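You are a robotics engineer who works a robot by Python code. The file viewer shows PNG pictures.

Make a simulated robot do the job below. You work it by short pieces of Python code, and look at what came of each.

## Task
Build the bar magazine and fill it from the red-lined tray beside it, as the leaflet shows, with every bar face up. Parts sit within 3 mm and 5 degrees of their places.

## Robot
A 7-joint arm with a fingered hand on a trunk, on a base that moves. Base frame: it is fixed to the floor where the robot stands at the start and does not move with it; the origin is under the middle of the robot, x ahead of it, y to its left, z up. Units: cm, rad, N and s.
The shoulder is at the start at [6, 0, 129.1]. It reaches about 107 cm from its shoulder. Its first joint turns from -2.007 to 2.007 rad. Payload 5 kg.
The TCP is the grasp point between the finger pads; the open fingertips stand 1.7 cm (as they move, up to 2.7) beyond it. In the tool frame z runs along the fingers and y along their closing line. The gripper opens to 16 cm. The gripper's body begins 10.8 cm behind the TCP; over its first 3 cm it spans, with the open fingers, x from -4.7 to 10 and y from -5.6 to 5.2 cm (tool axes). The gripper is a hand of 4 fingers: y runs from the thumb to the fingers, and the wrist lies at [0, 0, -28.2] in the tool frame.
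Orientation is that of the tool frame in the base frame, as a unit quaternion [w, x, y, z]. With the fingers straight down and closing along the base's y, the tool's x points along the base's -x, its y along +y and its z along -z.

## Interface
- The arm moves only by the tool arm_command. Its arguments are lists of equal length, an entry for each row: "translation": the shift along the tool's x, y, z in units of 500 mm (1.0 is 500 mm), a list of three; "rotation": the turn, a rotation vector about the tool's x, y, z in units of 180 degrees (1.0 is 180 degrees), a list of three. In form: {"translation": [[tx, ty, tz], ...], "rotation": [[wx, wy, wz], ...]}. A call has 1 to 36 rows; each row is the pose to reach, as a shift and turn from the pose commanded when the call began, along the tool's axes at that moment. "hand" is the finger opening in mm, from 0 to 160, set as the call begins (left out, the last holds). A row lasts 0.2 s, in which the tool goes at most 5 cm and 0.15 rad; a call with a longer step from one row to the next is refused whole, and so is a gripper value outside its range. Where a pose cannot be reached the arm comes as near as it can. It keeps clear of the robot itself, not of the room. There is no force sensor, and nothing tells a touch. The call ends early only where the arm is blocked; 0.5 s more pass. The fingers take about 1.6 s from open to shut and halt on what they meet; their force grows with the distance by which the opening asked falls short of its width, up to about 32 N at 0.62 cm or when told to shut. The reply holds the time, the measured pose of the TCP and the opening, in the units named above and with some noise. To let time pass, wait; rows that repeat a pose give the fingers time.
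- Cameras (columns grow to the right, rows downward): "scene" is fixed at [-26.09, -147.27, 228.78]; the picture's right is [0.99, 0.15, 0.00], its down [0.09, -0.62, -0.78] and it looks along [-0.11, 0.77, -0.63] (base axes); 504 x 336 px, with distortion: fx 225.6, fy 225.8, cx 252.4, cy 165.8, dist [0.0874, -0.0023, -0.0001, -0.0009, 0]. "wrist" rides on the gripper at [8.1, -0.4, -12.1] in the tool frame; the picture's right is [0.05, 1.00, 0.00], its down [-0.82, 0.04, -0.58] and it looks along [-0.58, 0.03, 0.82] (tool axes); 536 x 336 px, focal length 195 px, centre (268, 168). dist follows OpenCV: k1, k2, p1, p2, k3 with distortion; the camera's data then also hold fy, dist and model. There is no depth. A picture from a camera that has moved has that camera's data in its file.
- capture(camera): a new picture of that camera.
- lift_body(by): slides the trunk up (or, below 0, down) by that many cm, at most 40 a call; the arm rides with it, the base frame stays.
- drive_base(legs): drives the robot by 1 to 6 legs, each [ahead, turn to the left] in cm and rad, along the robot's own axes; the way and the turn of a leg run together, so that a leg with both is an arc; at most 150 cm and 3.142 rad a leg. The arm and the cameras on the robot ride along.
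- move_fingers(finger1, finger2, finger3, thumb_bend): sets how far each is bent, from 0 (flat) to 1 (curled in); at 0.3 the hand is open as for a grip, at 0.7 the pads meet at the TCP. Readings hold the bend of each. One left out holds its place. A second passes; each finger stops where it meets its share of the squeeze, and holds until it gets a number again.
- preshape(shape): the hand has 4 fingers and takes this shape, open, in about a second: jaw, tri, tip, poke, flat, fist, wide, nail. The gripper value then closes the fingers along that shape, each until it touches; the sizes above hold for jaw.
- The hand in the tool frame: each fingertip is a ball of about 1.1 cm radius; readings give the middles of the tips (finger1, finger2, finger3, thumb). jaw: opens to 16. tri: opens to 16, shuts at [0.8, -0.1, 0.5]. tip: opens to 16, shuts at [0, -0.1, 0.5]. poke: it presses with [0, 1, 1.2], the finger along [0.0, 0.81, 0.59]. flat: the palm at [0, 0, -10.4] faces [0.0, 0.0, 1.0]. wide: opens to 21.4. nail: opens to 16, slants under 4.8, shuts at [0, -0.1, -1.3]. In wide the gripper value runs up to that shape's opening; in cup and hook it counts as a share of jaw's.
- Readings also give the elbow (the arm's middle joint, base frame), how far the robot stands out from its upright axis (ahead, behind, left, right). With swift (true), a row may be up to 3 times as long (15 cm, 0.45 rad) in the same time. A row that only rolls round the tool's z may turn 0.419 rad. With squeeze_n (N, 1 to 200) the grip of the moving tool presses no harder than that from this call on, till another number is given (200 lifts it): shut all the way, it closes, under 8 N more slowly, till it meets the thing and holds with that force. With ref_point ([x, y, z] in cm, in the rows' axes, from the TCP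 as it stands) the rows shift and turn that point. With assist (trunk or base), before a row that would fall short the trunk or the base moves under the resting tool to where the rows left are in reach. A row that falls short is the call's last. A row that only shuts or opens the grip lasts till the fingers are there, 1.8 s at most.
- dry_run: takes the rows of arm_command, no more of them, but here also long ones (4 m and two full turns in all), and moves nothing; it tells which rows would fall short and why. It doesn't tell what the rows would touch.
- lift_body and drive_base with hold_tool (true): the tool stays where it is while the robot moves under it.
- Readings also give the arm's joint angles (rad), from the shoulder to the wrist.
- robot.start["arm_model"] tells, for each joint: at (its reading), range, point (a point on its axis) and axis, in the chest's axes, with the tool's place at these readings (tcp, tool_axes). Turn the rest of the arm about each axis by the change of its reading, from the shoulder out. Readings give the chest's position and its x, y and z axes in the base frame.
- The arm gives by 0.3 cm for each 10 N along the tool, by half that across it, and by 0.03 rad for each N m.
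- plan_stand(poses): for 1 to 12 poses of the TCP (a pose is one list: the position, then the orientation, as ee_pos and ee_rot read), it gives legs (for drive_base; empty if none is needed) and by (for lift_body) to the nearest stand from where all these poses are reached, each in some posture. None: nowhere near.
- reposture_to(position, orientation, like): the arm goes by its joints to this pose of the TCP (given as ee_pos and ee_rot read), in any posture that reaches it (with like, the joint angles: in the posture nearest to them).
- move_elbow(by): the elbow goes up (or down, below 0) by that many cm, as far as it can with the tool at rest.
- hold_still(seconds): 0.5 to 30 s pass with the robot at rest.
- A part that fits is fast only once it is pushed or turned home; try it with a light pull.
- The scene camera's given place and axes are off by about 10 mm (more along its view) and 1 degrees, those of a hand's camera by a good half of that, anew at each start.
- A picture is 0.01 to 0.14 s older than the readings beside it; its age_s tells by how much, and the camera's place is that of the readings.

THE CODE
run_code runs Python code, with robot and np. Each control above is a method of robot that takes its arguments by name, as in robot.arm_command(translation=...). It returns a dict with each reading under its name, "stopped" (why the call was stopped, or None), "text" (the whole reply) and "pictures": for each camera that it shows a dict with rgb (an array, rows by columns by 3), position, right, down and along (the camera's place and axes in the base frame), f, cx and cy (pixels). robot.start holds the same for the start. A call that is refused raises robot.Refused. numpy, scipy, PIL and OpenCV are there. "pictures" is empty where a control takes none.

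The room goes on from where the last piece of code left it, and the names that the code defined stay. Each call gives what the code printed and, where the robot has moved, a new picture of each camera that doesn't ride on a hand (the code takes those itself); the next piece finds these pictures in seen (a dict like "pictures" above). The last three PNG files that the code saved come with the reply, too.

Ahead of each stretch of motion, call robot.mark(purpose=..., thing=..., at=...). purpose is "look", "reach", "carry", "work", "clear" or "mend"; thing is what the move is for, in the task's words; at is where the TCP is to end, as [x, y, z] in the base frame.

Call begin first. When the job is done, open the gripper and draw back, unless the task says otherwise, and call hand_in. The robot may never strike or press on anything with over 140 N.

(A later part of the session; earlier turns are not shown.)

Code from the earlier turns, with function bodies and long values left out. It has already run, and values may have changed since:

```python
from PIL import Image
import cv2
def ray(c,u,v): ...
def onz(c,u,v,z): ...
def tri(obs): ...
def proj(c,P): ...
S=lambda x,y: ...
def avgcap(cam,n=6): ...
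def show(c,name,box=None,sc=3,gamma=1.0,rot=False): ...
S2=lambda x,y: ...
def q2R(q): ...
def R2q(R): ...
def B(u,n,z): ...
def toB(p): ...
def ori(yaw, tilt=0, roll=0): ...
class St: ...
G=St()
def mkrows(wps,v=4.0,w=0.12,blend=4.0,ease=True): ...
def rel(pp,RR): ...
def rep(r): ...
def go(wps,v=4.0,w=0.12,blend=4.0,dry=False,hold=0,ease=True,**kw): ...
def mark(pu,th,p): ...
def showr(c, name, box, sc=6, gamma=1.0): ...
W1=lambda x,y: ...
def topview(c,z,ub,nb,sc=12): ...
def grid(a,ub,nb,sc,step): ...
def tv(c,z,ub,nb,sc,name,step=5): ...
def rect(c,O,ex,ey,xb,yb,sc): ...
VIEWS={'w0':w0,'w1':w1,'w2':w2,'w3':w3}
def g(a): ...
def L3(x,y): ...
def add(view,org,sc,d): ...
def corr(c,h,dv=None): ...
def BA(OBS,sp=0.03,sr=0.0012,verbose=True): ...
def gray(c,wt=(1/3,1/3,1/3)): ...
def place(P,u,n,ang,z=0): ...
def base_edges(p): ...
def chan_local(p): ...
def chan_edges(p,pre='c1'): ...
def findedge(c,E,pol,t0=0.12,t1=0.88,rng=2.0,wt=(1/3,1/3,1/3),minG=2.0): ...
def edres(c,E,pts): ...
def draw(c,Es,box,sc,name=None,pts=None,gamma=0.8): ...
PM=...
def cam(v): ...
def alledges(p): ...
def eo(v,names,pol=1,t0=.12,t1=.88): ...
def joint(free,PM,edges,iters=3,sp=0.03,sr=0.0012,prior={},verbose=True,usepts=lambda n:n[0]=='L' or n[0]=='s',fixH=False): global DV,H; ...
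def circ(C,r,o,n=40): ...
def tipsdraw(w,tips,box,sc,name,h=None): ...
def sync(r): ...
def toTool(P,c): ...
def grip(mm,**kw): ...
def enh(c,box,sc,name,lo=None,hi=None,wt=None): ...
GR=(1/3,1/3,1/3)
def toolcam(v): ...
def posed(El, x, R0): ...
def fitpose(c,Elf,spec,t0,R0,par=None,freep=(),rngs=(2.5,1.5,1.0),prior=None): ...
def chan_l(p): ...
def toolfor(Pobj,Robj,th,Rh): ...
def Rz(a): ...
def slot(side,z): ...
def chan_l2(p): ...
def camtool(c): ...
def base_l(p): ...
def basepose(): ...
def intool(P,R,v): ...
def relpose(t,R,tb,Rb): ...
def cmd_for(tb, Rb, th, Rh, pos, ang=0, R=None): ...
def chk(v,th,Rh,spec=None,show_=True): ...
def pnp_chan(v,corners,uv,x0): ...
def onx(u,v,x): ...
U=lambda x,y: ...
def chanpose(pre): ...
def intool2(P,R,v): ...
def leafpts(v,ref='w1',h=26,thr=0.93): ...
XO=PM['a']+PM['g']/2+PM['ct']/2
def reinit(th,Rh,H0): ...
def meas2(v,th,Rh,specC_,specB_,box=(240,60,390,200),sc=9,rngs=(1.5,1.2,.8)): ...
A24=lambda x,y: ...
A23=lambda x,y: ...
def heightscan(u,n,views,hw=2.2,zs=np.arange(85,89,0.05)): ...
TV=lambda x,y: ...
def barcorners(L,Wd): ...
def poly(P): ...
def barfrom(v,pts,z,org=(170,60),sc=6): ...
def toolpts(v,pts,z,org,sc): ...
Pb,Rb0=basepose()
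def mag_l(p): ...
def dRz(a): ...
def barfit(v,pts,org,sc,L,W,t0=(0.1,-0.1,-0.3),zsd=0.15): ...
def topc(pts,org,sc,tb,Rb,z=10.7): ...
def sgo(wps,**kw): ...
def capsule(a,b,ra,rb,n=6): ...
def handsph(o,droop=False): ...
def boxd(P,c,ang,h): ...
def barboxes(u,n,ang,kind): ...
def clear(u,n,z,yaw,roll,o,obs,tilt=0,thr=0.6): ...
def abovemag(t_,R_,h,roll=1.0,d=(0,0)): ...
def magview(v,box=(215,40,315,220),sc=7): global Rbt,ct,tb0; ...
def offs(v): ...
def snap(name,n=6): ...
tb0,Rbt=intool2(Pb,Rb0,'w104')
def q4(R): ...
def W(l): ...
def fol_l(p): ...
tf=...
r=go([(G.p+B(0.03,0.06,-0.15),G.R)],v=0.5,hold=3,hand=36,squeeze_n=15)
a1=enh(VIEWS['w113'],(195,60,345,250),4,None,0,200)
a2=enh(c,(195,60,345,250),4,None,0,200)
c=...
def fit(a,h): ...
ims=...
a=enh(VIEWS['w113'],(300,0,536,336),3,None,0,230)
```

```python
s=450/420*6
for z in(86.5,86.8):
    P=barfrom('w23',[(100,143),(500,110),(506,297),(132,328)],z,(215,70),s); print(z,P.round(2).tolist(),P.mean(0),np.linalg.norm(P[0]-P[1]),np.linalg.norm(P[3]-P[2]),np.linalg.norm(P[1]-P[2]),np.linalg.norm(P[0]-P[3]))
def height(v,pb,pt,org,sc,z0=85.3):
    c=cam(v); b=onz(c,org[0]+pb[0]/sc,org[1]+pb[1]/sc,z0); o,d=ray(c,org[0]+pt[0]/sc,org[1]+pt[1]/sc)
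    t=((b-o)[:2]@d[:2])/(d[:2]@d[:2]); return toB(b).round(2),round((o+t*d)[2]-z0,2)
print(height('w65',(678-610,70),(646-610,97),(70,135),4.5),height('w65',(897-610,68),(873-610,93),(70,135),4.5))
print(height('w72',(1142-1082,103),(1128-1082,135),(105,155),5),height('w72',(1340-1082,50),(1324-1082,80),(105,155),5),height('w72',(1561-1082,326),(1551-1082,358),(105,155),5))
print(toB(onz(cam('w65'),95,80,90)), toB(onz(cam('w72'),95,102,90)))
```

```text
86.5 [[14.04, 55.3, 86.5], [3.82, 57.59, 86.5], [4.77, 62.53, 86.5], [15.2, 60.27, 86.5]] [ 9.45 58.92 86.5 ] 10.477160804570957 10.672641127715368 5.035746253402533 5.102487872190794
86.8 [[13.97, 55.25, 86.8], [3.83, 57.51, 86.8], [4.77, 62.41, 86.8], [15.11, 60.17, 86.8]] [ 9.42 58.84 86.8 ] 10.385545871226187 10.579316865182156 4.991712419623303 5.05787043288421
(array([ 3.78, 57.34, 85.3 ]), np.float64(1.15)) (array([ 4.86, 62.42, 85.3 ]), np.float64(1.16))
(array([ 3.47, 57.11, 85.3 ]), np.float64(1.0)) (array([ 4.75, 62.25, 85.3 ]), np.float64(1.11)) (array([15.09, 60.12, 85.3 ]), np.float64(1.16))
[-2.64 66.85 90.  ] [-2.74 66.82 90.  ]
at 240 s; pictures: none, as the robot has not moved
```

```python
for k in ['w%d'%i for i in range(0,46)]:
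    if k in VIEWS and 'open' in VIEWS[k]: print(k,VIEWS[k]['open'],VIEWS[k]['tips'][:,1:].round(1).tolist())
ims=[cv2.resize(np.clip(VIEWS[k]['rgb'],0,255).astype(np.uint8),None,fx=2,fy=2,interpolation=cv2.INTER_CUBIC) for k in('w35','w39')]
Image.fromarray(np.vstack(ims)).save('a.png')
```

```text
w4 6.05 [[4.1, 0.7], [4.1, 0.7], [4.2, 0.7], [-4.2, 0.4]]
w5 3.37 [[1.8, 0.4], [3.6, 0.6], [1.9, 0.4], [-2.6, 0.3]]
w6 3.58 [[2.6, 0.7], [3.2, 0.8], [2.6, 0.6], [-3.2, 0.4]]
w7 3.55 [[2.5, 0.5], [3.2, 0.7], [2.5, 0.5], [-3.1, 0.4]]
w8 3.65 [[2.7, 0.6], [3.2, 0.7], [2.7, 0.6], [-3.2, 0.4]]
w9 3.54 [[2.5, 0.6], [3.1, 0.8], [2.5, 0.6], [-3.1, 0.4]]
w10 3.62 [[2.5, 0.6], [3.1, 0.8], [2.5, 0.6], [-3.2, 0.5]]
w11 3.65 [[2.6, 0.6], [3.0, 0.6], [2.7, 0.6], [-3.1, 0.4]]
w12 3.48 [[2.6, 0.6], [3.0, 0.6], [2.7, 0.6], [-3.1, 0.4]]
w13 15.9 [[12.1, -1.1], [8.9, 0.6], [11.5, -0.8], [-9.0, 0.6]]
w14 3.74 [[12.0, -1.1], [2.7, 0.6], [12.2, -1.2], [-3.5, 0.4]]
w15 3.79 [[9.6, 0.4], [2.7, 0.6], [9.5, 0.4], [-3.3, 0.4]]
w16 3.78 [[9.5, 0.5], [2.7, 0.6], [9.3, 0.5], [-3.3, 0.4]]
w17 3.78 [[9.5, 0.5], [2.7, 0.6], [9.3, 0.5], [-3.3, 0.4]]
w18 3.78 [[9.5, 0.5], [2.7, 0.6], [9.3, 0.5], [-3.3, 0.4]]
w19 3.99 [[9.5, 0.5], [2.6, 0.5], [9.3, 0.5], [-3.4, 0.4]]
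w20 3.92 [[9.5, 0.5], [2.6, 0.5], [9.3, 0.5], [-3.4, 0.2]]
w21 3.92 [[9.5, 0.5], [2.6, 0.5], [9.3, 0.5], [-3.4, 0.2]]
w22 7.47 [[12.5, -1.5], [4.8, 0.6], [12.4, -1.4], [-5.0, 0.4]]
w23 9.74 [[12.5, -1.5], [6.0, 0.5], [12.5, -1.5], [-6.2, 0.4]]
w24 9.74 [[12.5, -1.5], [6.0, 0.5], [12.5, -1.5], [-6.2, 0.4]]
w25 9.74 [[12.4, -1.4], [6.0, 0.5], [12.5, -1.5], [-6.2, 0.4]]
w26 3.13 [[12.1, -1.1], [2.5, 0.6], [12.4, -1.4], [-2.8, 0.4]]
w27 3.13 [[12.2, -1.3], [2.5, 0.6], [12.4, -1.4], [-2.8, 0.4]]
w28 0.08 [[11.7, -0.9], [0.9, 0.6], [11.8, -0.9], [-1.2, 0.4]]
w29 0.06 [[10.7, -0.0], [0.9, 0.6], [9.5, 0.4], [-1.2, 0.3]]
w30 12.03 [[12.0, -1.0], [0.9, 0.6], [11.2, -0.6], [-1.2, 0.3]]
w31 12.1 [[12.0, -1.1], [0.9, 0.6], [11.4, -0.7], [-1.2, 0.3]]
w32 12.07 [[12.0, -1.1], [0.9, 0.6], [11.4, -0.7], [-1.1, 0.3]]
w33 3.16 [[12.4, -1.3], [2.6, 0.6], [12.4, -1.4], [-2.8, 0.4]]
w34 15.98 [[9.1, 0.6], [8.9, 0.6], [9.1, 0.6], [-9.0, 0.6]]
w35 6.11 [[3.9, 0.6], [3.8, 0.7], [3.8, 0.7], [-4.7, 0.4]]
w36 5.39 [[3.7, 0.6], [3.8, 0.6], [3.6, 0.6], [-3.9, 0.4]]
w37 4.96 [[3.7, 0.7], [2.7, 0.8], [3.7, 0.6], [-2.0, 0.4]]
w38 4.26 [[3.7, 0.7], [2.0, 0.7], [3.7, 0.6], [-1.2, 0.1]]
w39 4.54 [[3.3, 0.7], [3.3, 0.7], [3.2, 0.7], [-3.5, 0.4]]
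w40 2.13 [[2.1, 0.6], [2.1, 0.8], [2.0, 0.7], [-2.8, 0.5]]
w41 2.27 [[2.0, 0.7], [2.0, 0.5], [2.0, 0.7], [-2.6, 0.5]]
w42 4.35 [[3.3, 0.8], [1.3, 0.4], [3.1, 0.7], [-1.9, 0.2]]
w43 15.93 [[11.7, -0.8], [8.7, 0.8], [11.9, -1.1], [-8.8, 0.6]]
w44 4.01 [[12.5, -1.5], [3.0, -1.2], [12.1, -1.2], [-3.4, -1.5]]
w45 4.01 [[12.5, -1.5], [3.1, -1.2], [12.4, -1.5], [-3.3, -1.4]]
at 240 s; pictures: a.png
```

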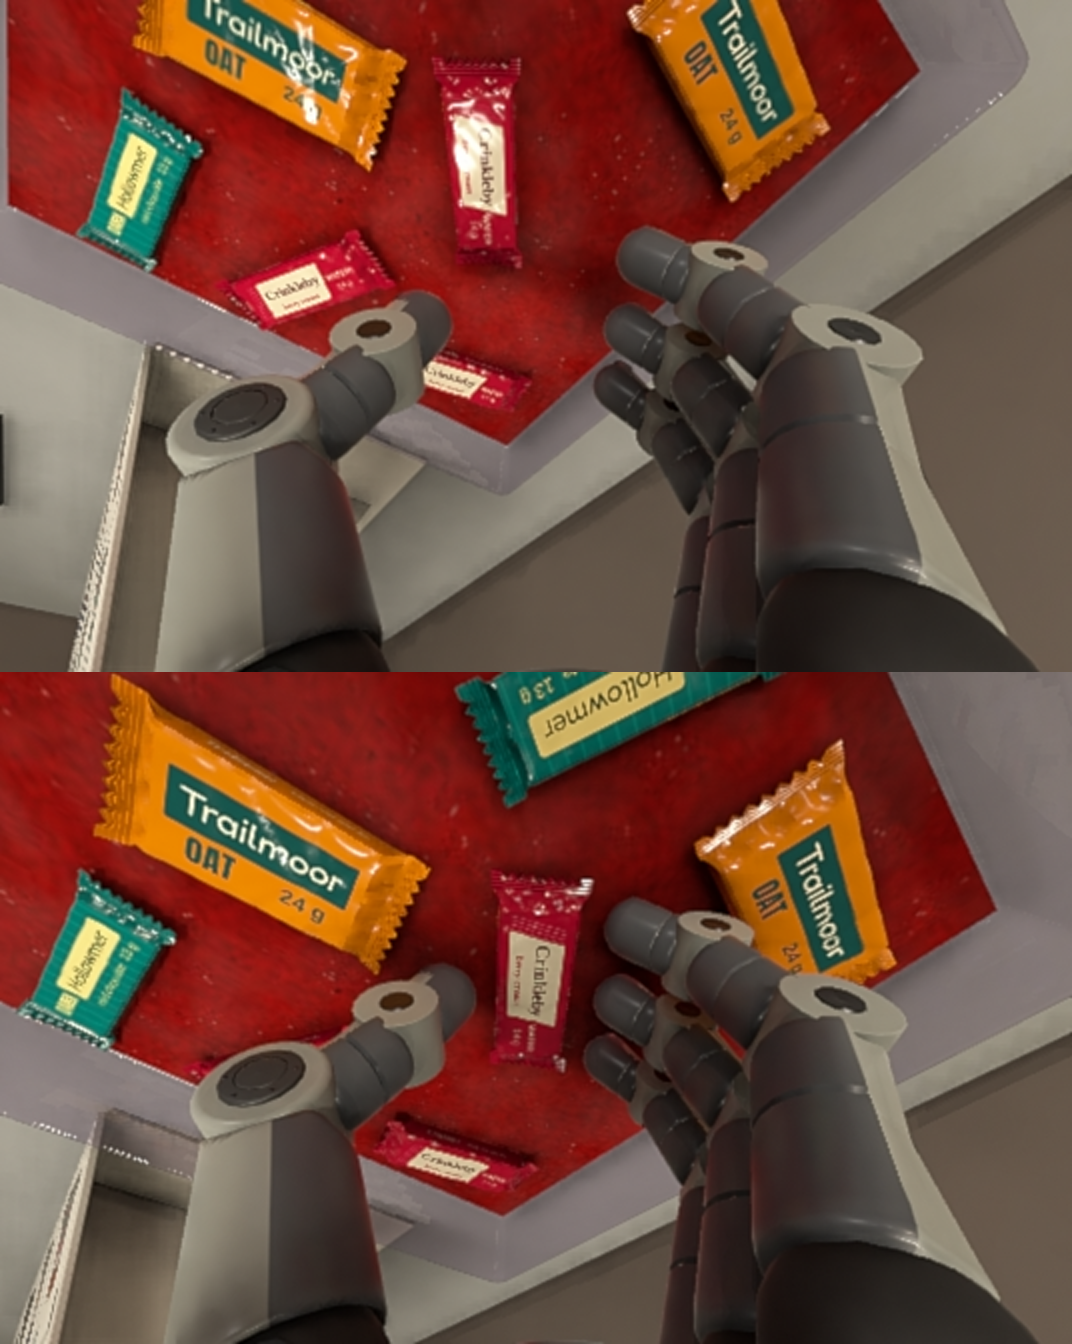

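```python
ct=toolcam('w35')
for nm,(x,y,xx) in dict(f1hub=(729,254,4.0),f1hub2=(853,330,4.1),f2hub=(697,338,1.0),th=(374,329,1.15),th2=(235,413,1.3)).items(): print(nm,onx(x/2,y/2,xx).round(2))
def mag_l2(p):
    E=mag_l(p); w,f,t=p['cw'],p['cf'],p['ct']; zt=p.get('ztop',10.7)
    for s,sn in((-1,'L'),(1,'R')):
        du=p.get('du'+sn,0); dn=p.get('dn'+sn,0); x0=s*XO+du
        for q,qn in((-1,'F'),(1,'B')):
            E['v'+sn+qn]=[(s*XO,q*w,0),(x0,dn+q*w,zt),(x0,dn,zt/2)]
    return E
for v,box in(('w106',(205,30,310,195)),('w114',(215,55,335,260))):
    ct=toolcam(v); tb0,Rbt=intool2(Pb,Rb0,v)
    spec=[('roL',1,GR),('roLF',1,GR,.1,.9),('roLB',1,GR,.5,.9),('tWoL',1,GR,.02,.12),('tWiL',1,GR),('tiLF',1,GR,.2,.9),('tiLB',1,GR,.2,.9),('teLF',1,GR,.3,.7),('tWoR',1,GR),('toRF',1,GR),('toRB',1,GR)]
    if v=='w106': spec+=[('roRF',1,GR),('roRB',1,GR),('reRF',1,GR,.3,.7),('reRB',1,GR,.3,.7)]
    pm=dict(PM,duL=0,dnL=0,duR=0.15,dnR=0,ztop=10.75)
    tb,Rb,E,q,par=fitpose(ct,mag_l2,spec,tb0,Rbt,pm,('duL','dnL','duR','dnR'),(2,1.2,1.0),np.array([.15,.15,.1,.003,.003,.004]))
    print(v,tb0,tb); draw(ct,{k:e for k,e in E.items() if k[0] in 'tv' or k.startswith('ro')},box,7 if v=='w106' else 6,v+'.png',q)
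```

```text
f1hub [ 4.    5.63 -1.07]
f1hub2 [ 4.1   6.59 -5.15]
f2hub [ 1.   5.5 -1.2]
th [ 1.15 -5.17 -1.66]
th2 [ 1.3  -7.09 -5.52]
t [ 1.3  -1.08 13.56] drot [0.01 0.04 0.03] sd [0.01 0.02 0.04] [0.17 0.17 0.14] {'duL': -0.022, 'dnL': -0.071, 'duR': 0.161, 'dnR': -0.033}
{'roL': (16, 0.09), 'roLF': (8, 0.37), 'roLB': (3, 0.62), 'tWoL': (2, -0.18), 'tWiL': (15, -0.02), 'tiLF': (6, 0.15), 'tiLB': (6, 0.33), 'teLF': (1, -0.01), 'tWoR': (13, 0.04), 'toRF': (4, 0.04), 'toRB': (4, 0.05), 'roRF': (6, -0.12), 'roRB': (6, -0.16), 'reRF': (1, -0.18), 'reRB': (1, -0.46)}
w106 [ 1.26 -1.06 13.52] [ 1.3  -1.08 13.56]
t [-0.09 -0.46  7.43] drot [ 0.02 -0.54 -0.13] sd [0.01 0.02 0.02] [0.17 0.33 0.19] {'duL': -0.037, 'dnL': -0.021, 'duR': 0.495, 'dnR': -0.073}
{'roL': (20, 0.02), 'roLF': (10, 0.4), 'roLB': (4, 0.61), 'tWoL': (1, 0.52), 'tWiL': (23, 0.13), 'tiLF': (3, -0.12), 'tiLB': (7, 0.01), 'teLF': (1, -0.21), 'tWoR': (17, 0.01), 'toRF': (4, -0.03), 'toRB': (4, -0.07)}
w114 [ 0.06 -0.51  7.28] [-0.09 -0.46  7.43]
at 240 s; pictures: w106.png, w114.png
```

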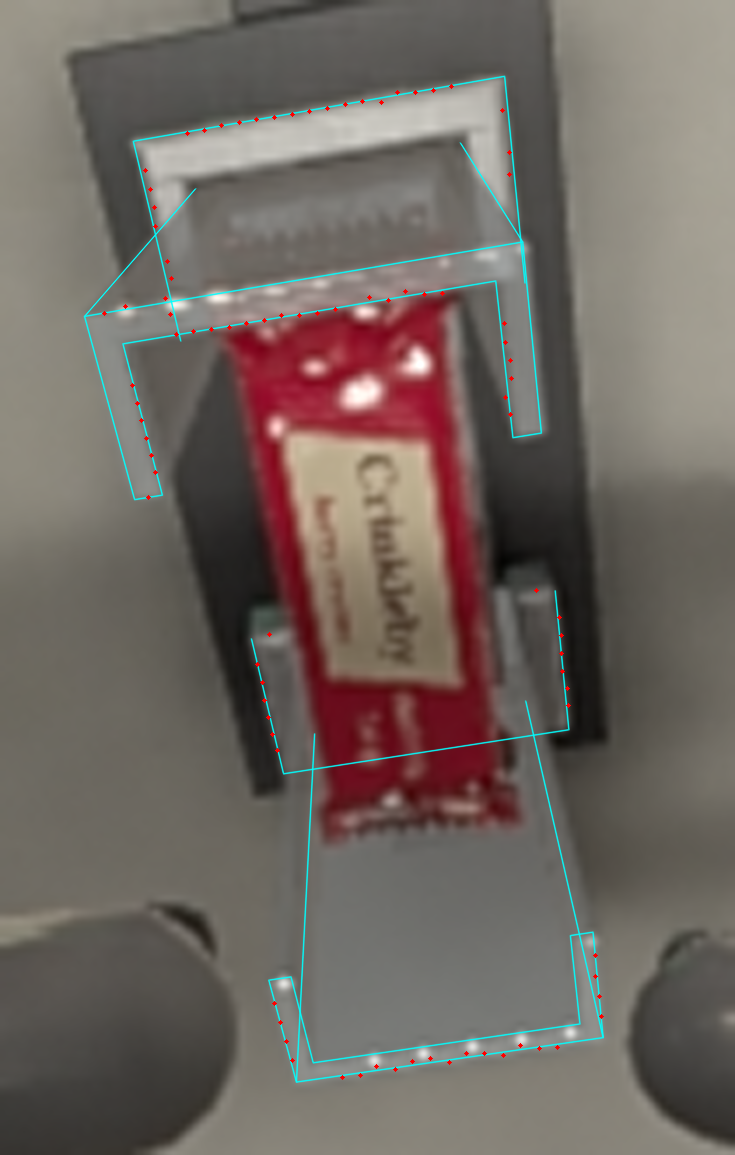

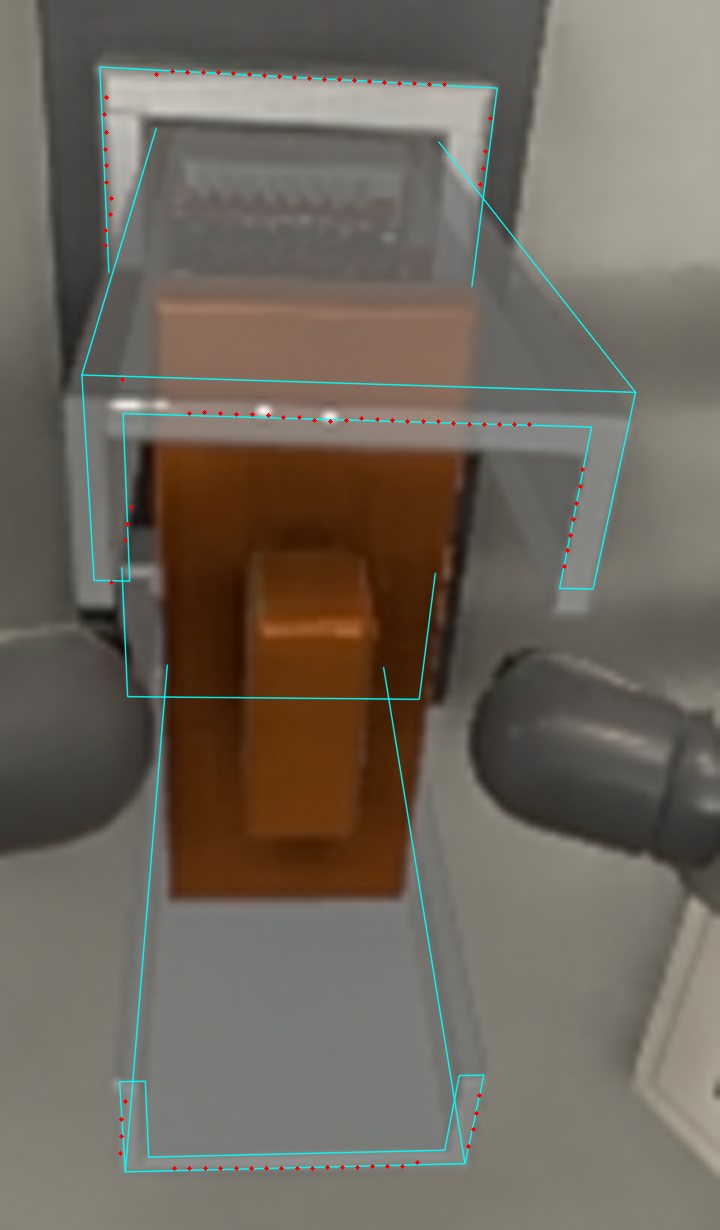

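```python
for v,box,sc in(('w114',(215,55,335,260),6),('w113',(215,55,335,260),6),('w106',(205,30,310,195),7)):
    ct=toolcam(v); tb0,Rbt=intool2(Pb,Rb0,v)
    spec=[('roL',1,GR),('tWoL',1,GR,.02,.12),('tWoL',1,GR,.7,.95),('toLF',0,GR,.1,.6),('toLB',0,GR,.3,.9),('teLF',1,GR,.3,.7),('teLB',0,GR,.3,.7),('tWoR',1,GR),('toRF',1,GR),('toRB',1,GR)]
    pm=dict(PM,duL=0.05 if v!='w106' else 0,dnL=-0.05,duR=0.15,dnR=-0.05,ztop=10.85 if v!='w106' else 10.75)
    tb,Rb,E,q,par=fitpose(ct,mag_l2,spec,tb0,Rbt,pm,('duL','dnL','duR','dnR','ztop'),(2,1.2,1.0),np.array([.1,.02,.01,.001,.001,.004]))
    print(v,tb0,tb,'span',2*XO+par['duR']-par['duL']); 
    if v!='w106': draw(ct,{k:e for k,e in E.items() if k[0] in 'tv' or k.startswith('ro')},box,sc,v+'.png',q)
```

```text
t [-0.05 -0.51  7.28] drot [-0.    0.04  0.04] sd [0.01 0.02 0.01] [0.06 0.08 0.13] {'duL': -0.027, 'dnL': -0.078, 'duR': 0.15, 'dnR': -0.037, 'ztop': 10.825}
{'roL': (20, 0.01), 'tWoL': (9, 0.04), 'toLF': (6, -0.1), 'toLB': (8, -0.1), 'teLF': (1, -0.43), 'teLB': (1, 0.01), 'tWoR': (17, 0.01), 'toRF': (3, 0.51), 'toRB': (4, 0.32)}
w114 [ 0.06 -0.51  7.28] [-0.05 -0.51  7.28] span 9.992052892096046
t [-0.15 -0.45  7.52] drot [-0.    0.03  0.02] sd [0.01 0.02 0.01] [0.06 0.06 0.14] {'duL': -0.037, 'dnL': -0.051, 'duR': 0.144, 'dnR': -0.013, 'ztop': 10.87}
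{'roL': (20, 0.01), 'tWoL': (9, -0.01), 'toLF': (6, -0.06), 'toLB': (7, -0.06), 'teLF': (1, -0.54), 'teLB': (1, -0.26), 'tWoR': (17, -0.0), 'toRF': (3, 0.45), 'toRB': (4, 0.27)}
w113 [-0.11 -0.45  7.52] [-0.15 -0.45  7.52] span 9.996527342914387
t [ 1.29 -1.06 13.52] drot [-0.    0.01  0.15] sd [0.01 0.02 0.01] [0.06 0.06 0.14] {'duL': -0.033, 'dnL': -0.056, 'duR': 0.107, 'dnR': -0.032, 'ztop': 10.767}
{'roL': (16, 0.0), 'tWoL': (6, 0.05), 'toLF': (5, -0.07), 'toLB': (6, -0.07), 'teLF': (1, -0.02), 'teLB': (1, -0.02), 'tWoR': (13, 0.04), 'toRF': (4, 0.14), 'toRB': (4, 0.14)}
w106 [ 1.26 -1.06 13.52] [ 1.29 -1.06 13.52] span 9.955596706182678
at 240 s; pictures: w114.png, w113.png
```

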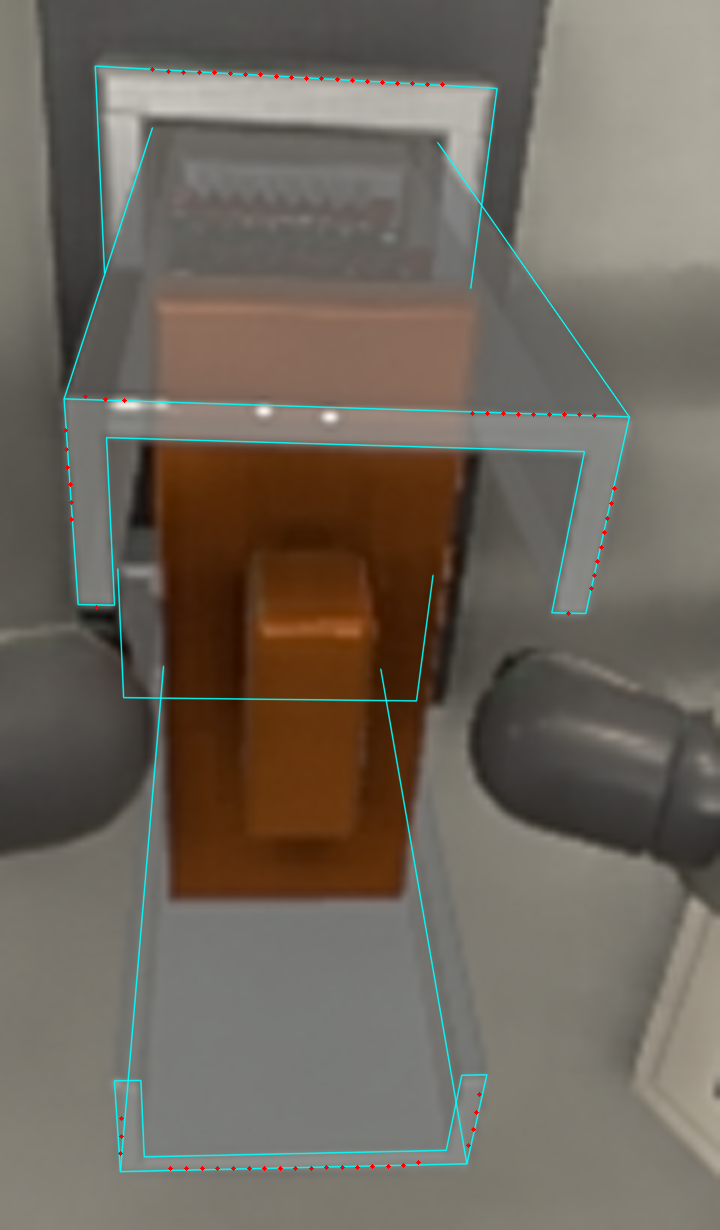

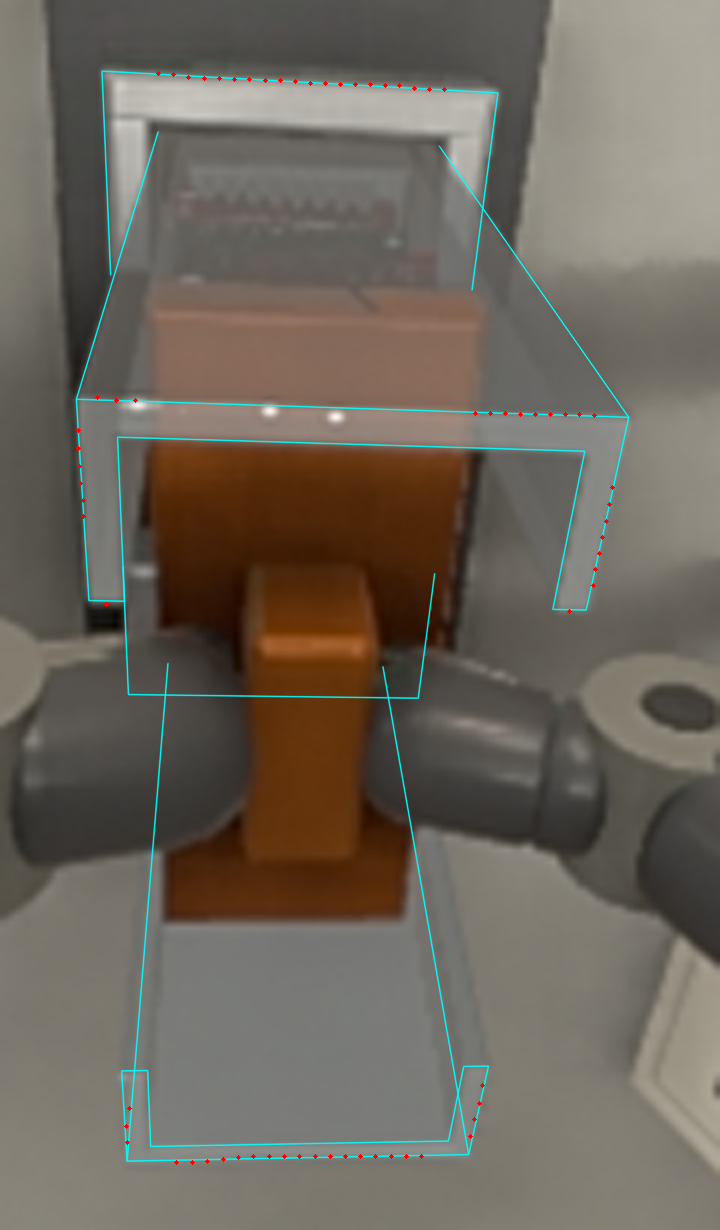

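```python
pc=toB(G.p); R1=ori(-12.4,0,0); p1=B(10.4,58.3,92.3)
wps=[(B(pc[0],pc[1],104.5),G.R,3),(B(29,66,102.5),ori(-7,0,1),4.5),(B(12,59.5,96.5),ori(-12,0,0),4.5),(p1,R1,2.5)]
d=go(wps,blend=3,dry=True)
if 'every row' in d['text']:
    r=robot.preshape(shape='jaw'); rep(r)
    mark('reach','lid',B(10.2,58.4,87.1))
    r=sgo(wps,blend=3,hand=66,squeeze_n=15); print(r['fingertips'],r['bend'])
    c=snap('w115',6); show(c,'b.png',None,2,0.8)
```

```text
16 rows: every row is in reach
fingertips at the last pose, as now bent (base frame): [[48.7, 52.1, 93.3], [44.1, 43.9, 93.6], [52.7, 47.6, 93.3], [39.7, 39.8, 93.8]]
t 241.1 stop None B [53.32 61.25 94.85] err(B) [-0.19  0.07  0.  ] rot err deg [-0.37  0.    0.01] open 15.7 q [0.599, 0.799, 0.051, 2.279, 0.188, 0.037, -0.962] elb [ 49.9   54.03 162.07]
16 rows: every row is in reach
fingertips at the last pose, as now bent (base frame): [[46.8, 50.3, 91.8], [48.6, 47.9, 91.7], [50.8, 45.9, 91.8], [35.6, 36.0, 91.9]]
t 244.9 stop None B [10.16 58.4  92.42] err(B) [-0.24  0.1   0.12] rot err deg [-0.11 -0.02  0.11] open 6.62 q [-0.656, 0.866, 0.152, 2.393, 0.852, -0.182, 0.014] elb [ 13.93  60.96 159.88]
[[3.0, 4.32, 0.56], [0.1, 4.28, 0.73], [-2.95, 4.35, 0.64], [0.0, -4.62, 0.42]] [0.54, 0.54, 0.54, 0.53]
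snap w115 ee [10.16 58.4  92.42] open 6.62 [[3.0, 4.32, 0.56], [0.1, 4.28, 0.73], [-2.95, 4.35, 0.64], [0.0, -4.62, 0.42]] stale
at 245 s; pictures: scene, b.png
```

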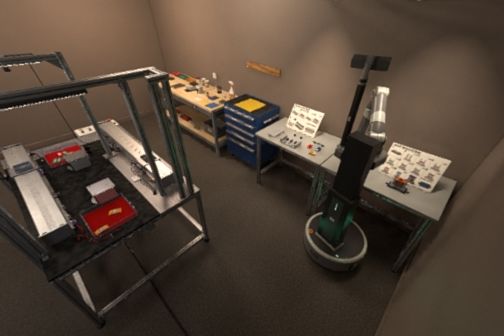

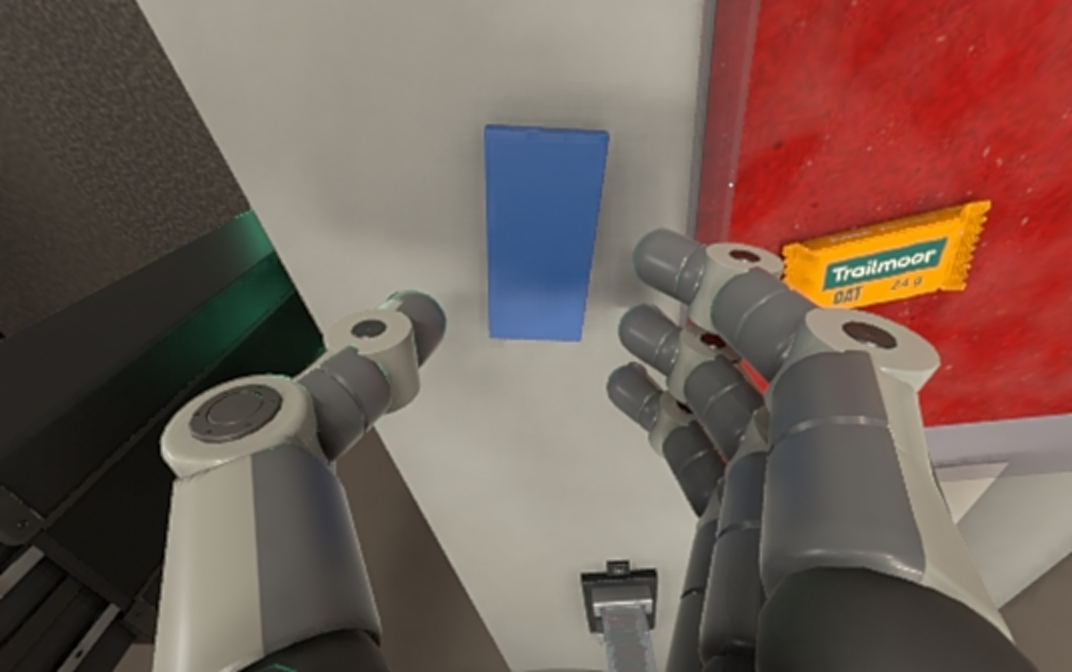

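```python
def lid_l(p):
    L,W_,T=p['L']/2,p['W']/2,p['T']; E={}
    for s,sn in((1,'N'),(-1,'F')): E['p'+sn]=[(s*L,-W_,0),(s*L,W_,0),(0,0,0)]
    for s,sn in((-1,'L'),(1,'R')): E['p'+sn]=[(L,s*W_,0),(-L,s*W_,0),(0,0,0)]
    E['bN']=[(L,-W_,T),(L,W_,T),(0,0,0)]
    return E
PL=dict(L=10.6,W=5.1,T=1.15)
ct=toolcam('w115'); RD=(1,0,0)
t0,R0=intool2(B(9.45,58.9,86.46),ori(-12.4),'w115'); print(t0)
tl,Rl,E,q,PL2=fitpose(ct,lid_l,[('pL',-1,RD),('pR',-1,RD),('pF',-1,RD),('bN',-1,RD)],t0,R0,PL,('L','W'),(3,1.5,1),np.array([.5,.5,.01,.001,.001,.05]))
draw(ct,E,(230,52,380,182),7,'a.png',q); print(np.degrees(Rl.as_rotvec()))
pc,Rc=camtool(VIEWS['w115']); print('tool',toB(pc),'lid',toB(pc+Rc.apply(tl)))
for nm,(x,y,xx) in dict(f1hub=(744,256,4.0),f1hub2=(869,335,4.1)).items(): print(nm,onx(x/2,y/2,xx).round(2))
enh(VIEWS['w115'],(330,0,400,130),9,'b.png',0,200)
```

```text
[0.68 0.43 6.04]
t [0.71 0.27 6.04] drot [ 0.   -0.   -0.26] sd [0.01 0.01 0.01] [0.06 0.06 0.18] {'L': 10.65, 'W': 5.208}
{'pL': (32, -0.01), 'pR': (31, -0.0), 'pF': (13, 0.0), 'bN': (18, -0.0)}
[-0.18 -0.   -0.16]
tool [10.03 58.35 92.5 ] lid [ 9.39 58.75 86.46]
f1hub [ 4.    6.05 -1.17]
f1hub2 [ 4.1   6.82 -5.32]
at 245 s; pictures: a.png, b.png
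```

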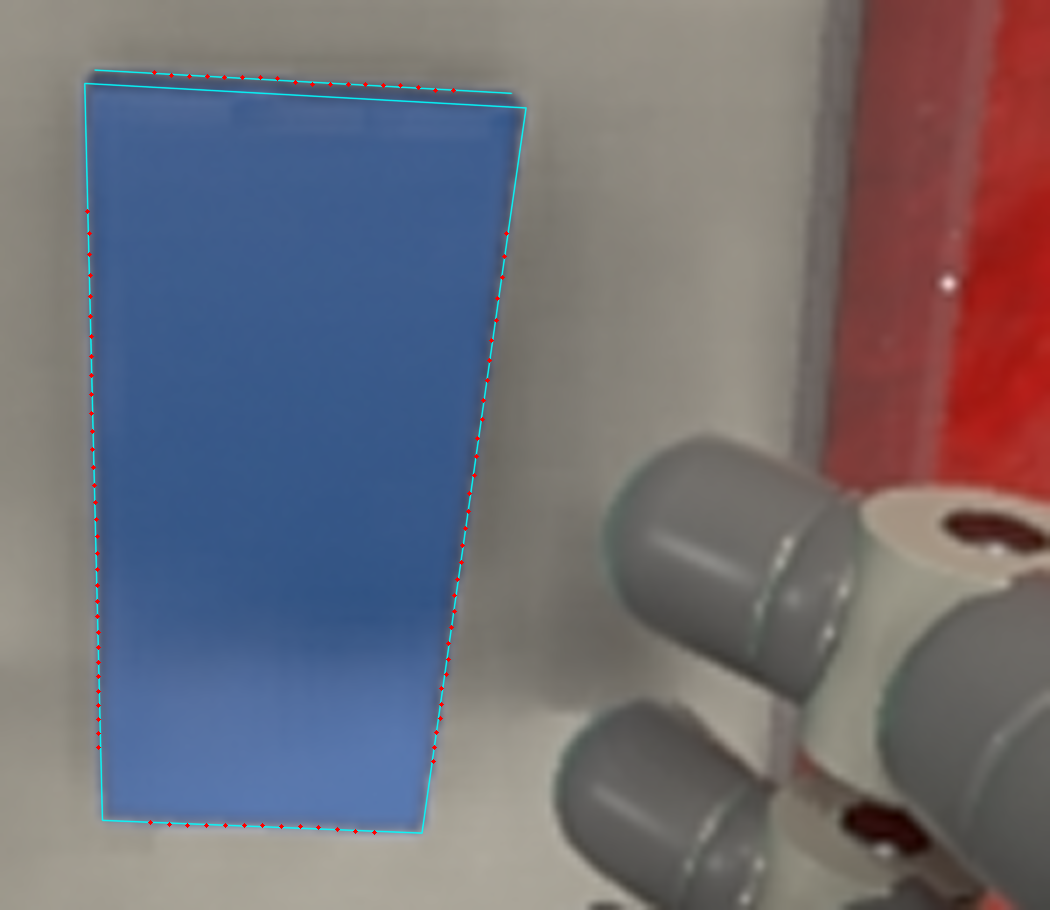

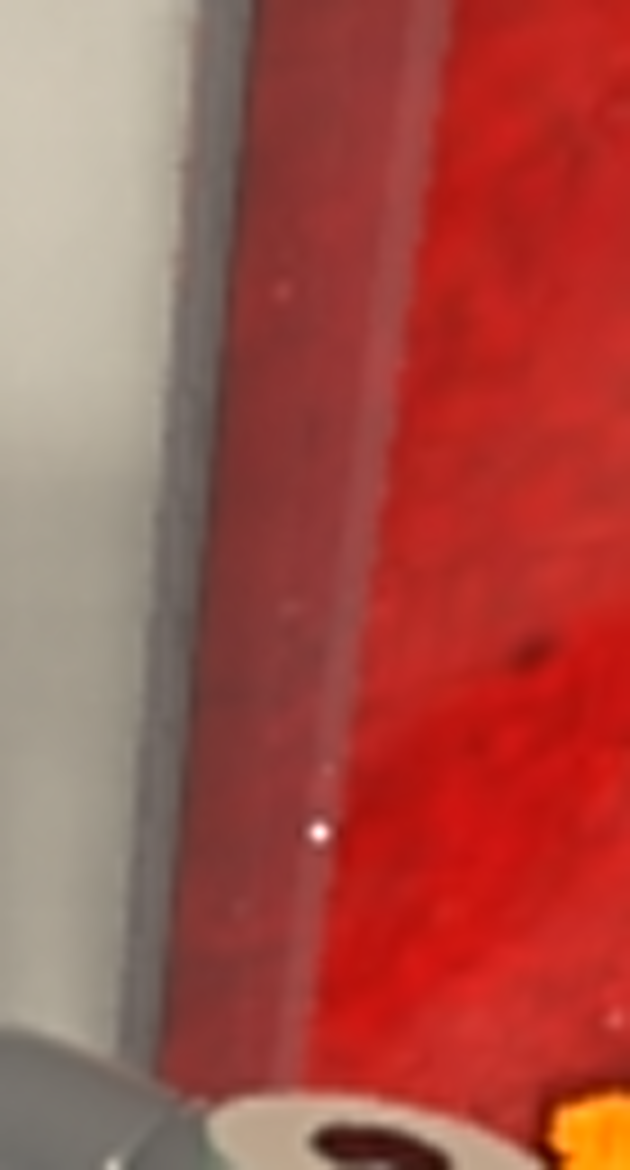

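```python
print(barfrom('w115',[(168,300),(122,1000)],85.3,(330,0),9).round(2),barfrom('w115',[(378,300),(280,1050)],90.0,(330,0),9).round(2))
ca=np.array([np.cos(np.radians(-12.25)),np.sin(np.radians(-12.25))]); cn=np.array([-ca[1],ca[0]])
for s in(0.7,1.2):
  for gap,dz in((0.35,1.3),(0.1,0.7),(-0.1,0.3),(-0.2,0)):
    y=2.58+gap+1.03-4.32; T=np.array([9.39,58.75])+s*ca+y*cn; zt=-(90-87.05-dz)
    yl=np.interp(-zt,[1.17,5.3],[6.05,6.82])+1.12
    print(s,gap,dz,'TCP',T.round(2),'finger back n',round((T-3*ca+yl*cn)[1]+0.1,2),'thumb gap',round(4.62-1.2-2.58-y,2))
```

```text
[[ 3.01 66.19 85.3 ]
 [ 9.48 66.16 85.3 ]] [[ 2.92 66.02 90.  ]
 [ 8.23 65.95 90.  ]]
0.7 0.35 1.3 TCP [10.   58.25] finger back n 66.08 thumb gap 1.2
0.7 0.1 0.7 TCP [ 9.94 58.01] finger back n 65.95 thumb gap 1.45
0.7 -0.1 0.3 TCP [ 9.9  57.81] finger back n 65.82 thumb gap 1.65
0.7 -0.2 0 TCP [ 9.88 57.71] finger back n 65.78 thumb gap 1.75
1.2 0.35 1.3 TCP [10.49 58.14] finger back n 65.97 thumb gap 1.2
1.2 0.1 0.7 TCP [10.43 57.9 ] finger back n 65.84 thumb gap 1.45
1.2 -0.1 0.3 TCP [10.39 57.7 ] finger back n 65.72 thumb gap 1.65
1.2 -0.2 0 TCP [10.37 57.61] finger back n 65.67 thumb gap 1.75
at 245 s; pictures: none, as the robot has not moved
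```

```python
off=offs('w115'); print(off)
R1=ori(-12.25,0,1)
Ta=np.array([9.39,58.75])+1.0*ca-0.58*cn; Tb=np.array([9.39,58.75])+1.0*ca-0.95*cn
pa=B(*(np.r_[Ta,91.0]-off)); pb=B(*(np.r_[Ta,87.65]-off)); pc=B(*(np.r_[Tb,87.03]-off))
r=sgo([(pa,R1,1.0),(pb,R1,1.0),(pc,R1,0.4)],blend=0.25); print(r['fingertips'],r['bend'])
c=snap('w116',3); show(c,'b.png',None,2,0.8)
```

```text
[-0.37  0.05  0.12]
8 rows: every row is in reach
fingertips at the last pose, as now bent (base frame): [[42.8, 46.4, 86.5], [44.8, 44.1, 86.5], [46.9, 41.9, 86.5], [38.3, 38.1, 86.6]]
t 246.9 stop None B [10.23 57.73 86.98] err(B) [-0.3   0.17  0.07] rot err deg [ 0.08  0.19 -0.04] open 6.62 q [-0.571, 1.052, 0.23, 2.335, 0.799, -0.375, 0.11] elb [ 14.74  65.68 153.93]
[[3.0, 4.32, 0.56], [0.1, 4.28, 0.73], [-2.95, 4.35, 0.64], [0.0, -4.62, 0.42]] [0.54, 0.54, 0.54, 0.53]
snap w116 ee [10.23 57.73 86.98] open 6.62 [[3.0, 4.32, 0.56], [0.1, 4.28, 0.73], [-2.95, 4.35, 0.64], [0.0, -4.62, 0.42]] stale
at 247 s; pictures: scene, b.png
```

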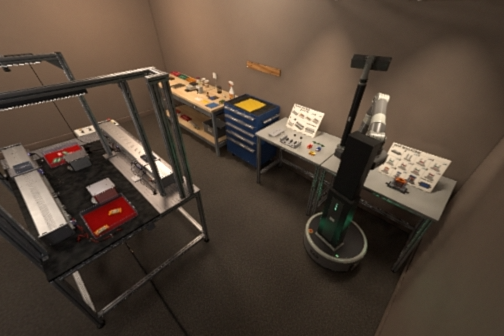

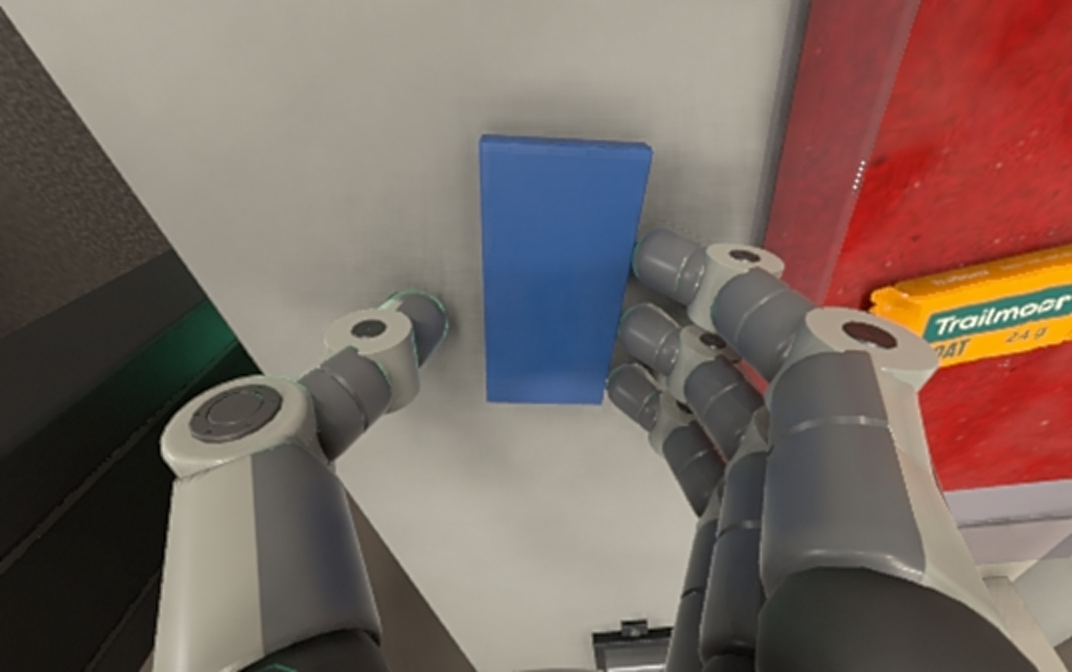

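```python
r=go([(G.p+[0,0,0.03],G.R)],v=0.5,hold=5,hand=0,squeeze_n=10); print(r['fingertips'],r['bend'])
c=snap('w117',3); show(c,'b.png',(150,40,420,260),4,0.8)
```

```text
t 249.2 stop None B [10.21 57.73 87.01] err(B) [-0.32  0.17  0.07] rot err deg [ 0.08  0.19 -0.04] open 4.68 q [-0.572, 1.052, 0.23, 2.335, 0.801, -0.374, 0.11] elb [ 14.74  65.68 153.93]
[[2.98, 3.4, 0.7], [-0.03, 3.47, 0.54], [-3.03, 3.37, 0.6], [0.02, -3.73, 0.33]] [0.58, 0.58, 0.58, 0.58]
snap w117 ee [10.21 57.73 87.01] open 4.68 [[2.98, 3.4, 0.7], [-0.03, 3.47, 0.54], [-3.03, 3.37, 0.6], [0.02, -3.73, 0.33]] stale
at 249 s; pictures: scene, b.png
```

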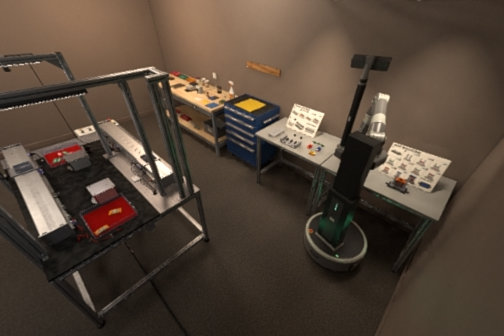

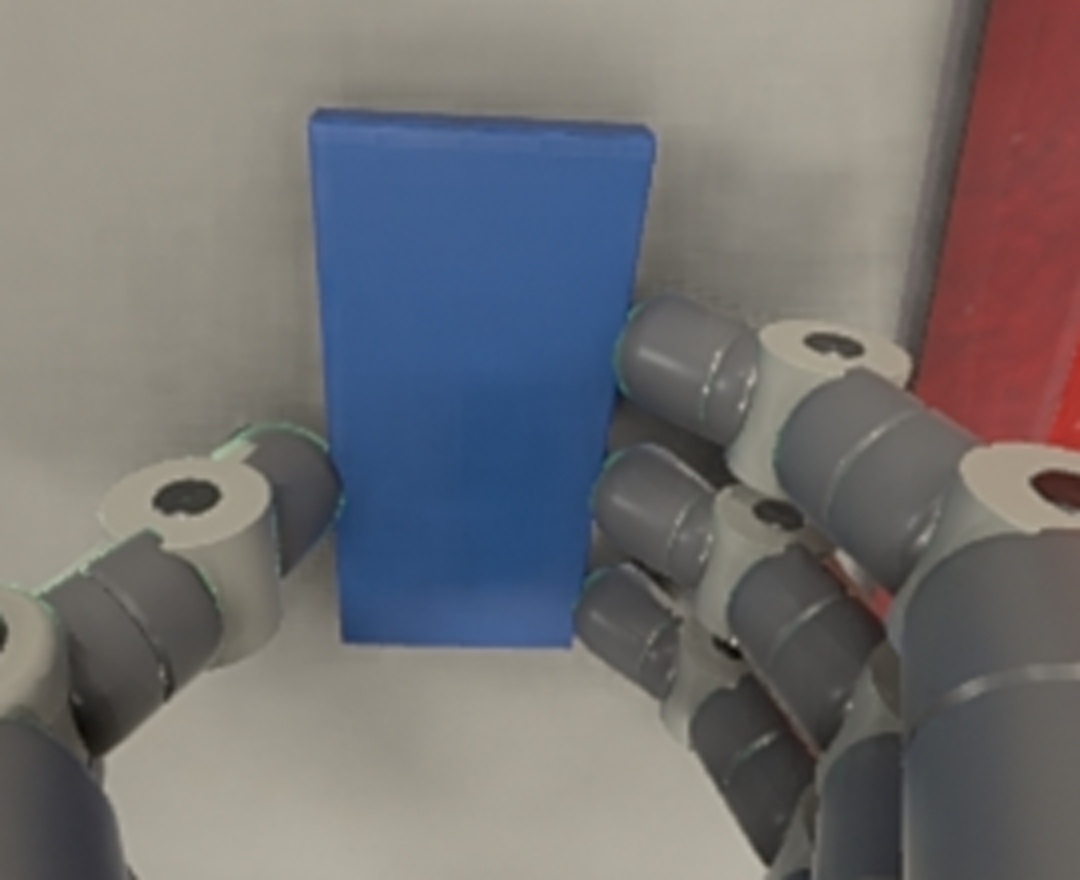

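```python
specL=[('pL',-1,RD,.03,.45),('pR',-1,RD,.03,.2),('pL',-1,RD,.75,.97),('pF',-1,RD),('bN',-1,RD)]
ct=toolcam('w117'); t0,R0=intool2(B(9.39,58.0,86.46),ori(-12.25),'w117'); t0[:2]=[1.0,-0.1]; print(t0,np.degrees(R0.as_rotvec()))
tl0,Rl0,E,q,PL2=fitpose(ct,lid_l,specL,t0,R0,PL2,('L','W'),(3,1.5,1),np.array([.5,.5,.01,.001,.001,.05]))
draw(ct,E,(215,55,330,215),7,'a.png',q); print(np.degrees(Rl0.as_rotvec()))
mark('carry','lid',B(54.3,61.2,99.3))
r=sgo([(G.p+B(0,-0.2,2.0),G.R,0.7),(G.p+B(0.8,0.2,6.5),G.R,1.8)],blend=1); print(r['fingertips'],r['bend'])
c=snap('w118',6); ct=toolcam('w118')
tl,Rl,E,q,_=fitpose(ct,lid_l,specL,tl0,Rl0,PL2,(),(3,1.5,1),np.array([.5,.5,.3,.05,.05,.05]))
draw(ct,E,(215,55,330,215),7,'b.png',q); print(np.degrees(Rl.as_rotvec()))
```

```text
[ 1.  -0.1  0.7] [ 1.08 -0.11 -0.13]
t [ 1.05 -0.05  0.7 ] drot [ 0.   -0.   -0.13] sd [0.01 0.01 0.01] [0.06 0.06 0.1 ] {'L': 10.693, 'W': 5.204}
{'pL': (11, -0.01), 'pR': (8, 0.0), 'pF': (17, 0.0), 'bN': (24, 0.0)}
[ 1.08 -0.11 -0.26]
7 rows: every row is in reach
fingertips at the last pose, as now bent (base frame): [[42.9, 45.4, 92.9], [45.0, 43.2, 93.0], [47.0, 41.0, 93.0], [39.7, 38.4, 93.1]]
t 251.0 stop None B [11.03 58.02 93.55] err(B) [-0.3   0.26  0.11] rot err deg [ 0.08  0.19 -0.04] open 4.68 q [-0.625, 0.831, 0.173, 2.442, 0.831, -0.225, 0.045] elb [ 15.01  60.78 160.99]
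[[2.98, 3.4, 0.7], [-0.03, 3.47, 0.54], [-3.03, 3.37, 0.6], [0.02, -3.73, 0.33]] [0.58, 0.58, 0.58, 0.58]
snap w118 ee [11.03 58.02 93.55] open 4.68 [[2.98, 3.4, 0.7], [-0.03, 3.47, 0.54], [-3.03, 3.37, 0.6], [0.02, -3.73, 0.33]] stale
t [ 1.05 -0.04  0.72] drot [ 0.69 -0.29  0.03] sd [0.01 0.01 0.02] [0.7  0.2  0.09] {}
{'pL': (11, -0.0), 'pR': (8, -0.0), 'pF': (17, 0.0), 'bN': (24, 0.0)}
[ 1.76 -0.4  -0.22]
at 251 s; pictures: scene, a.png, b.png
```

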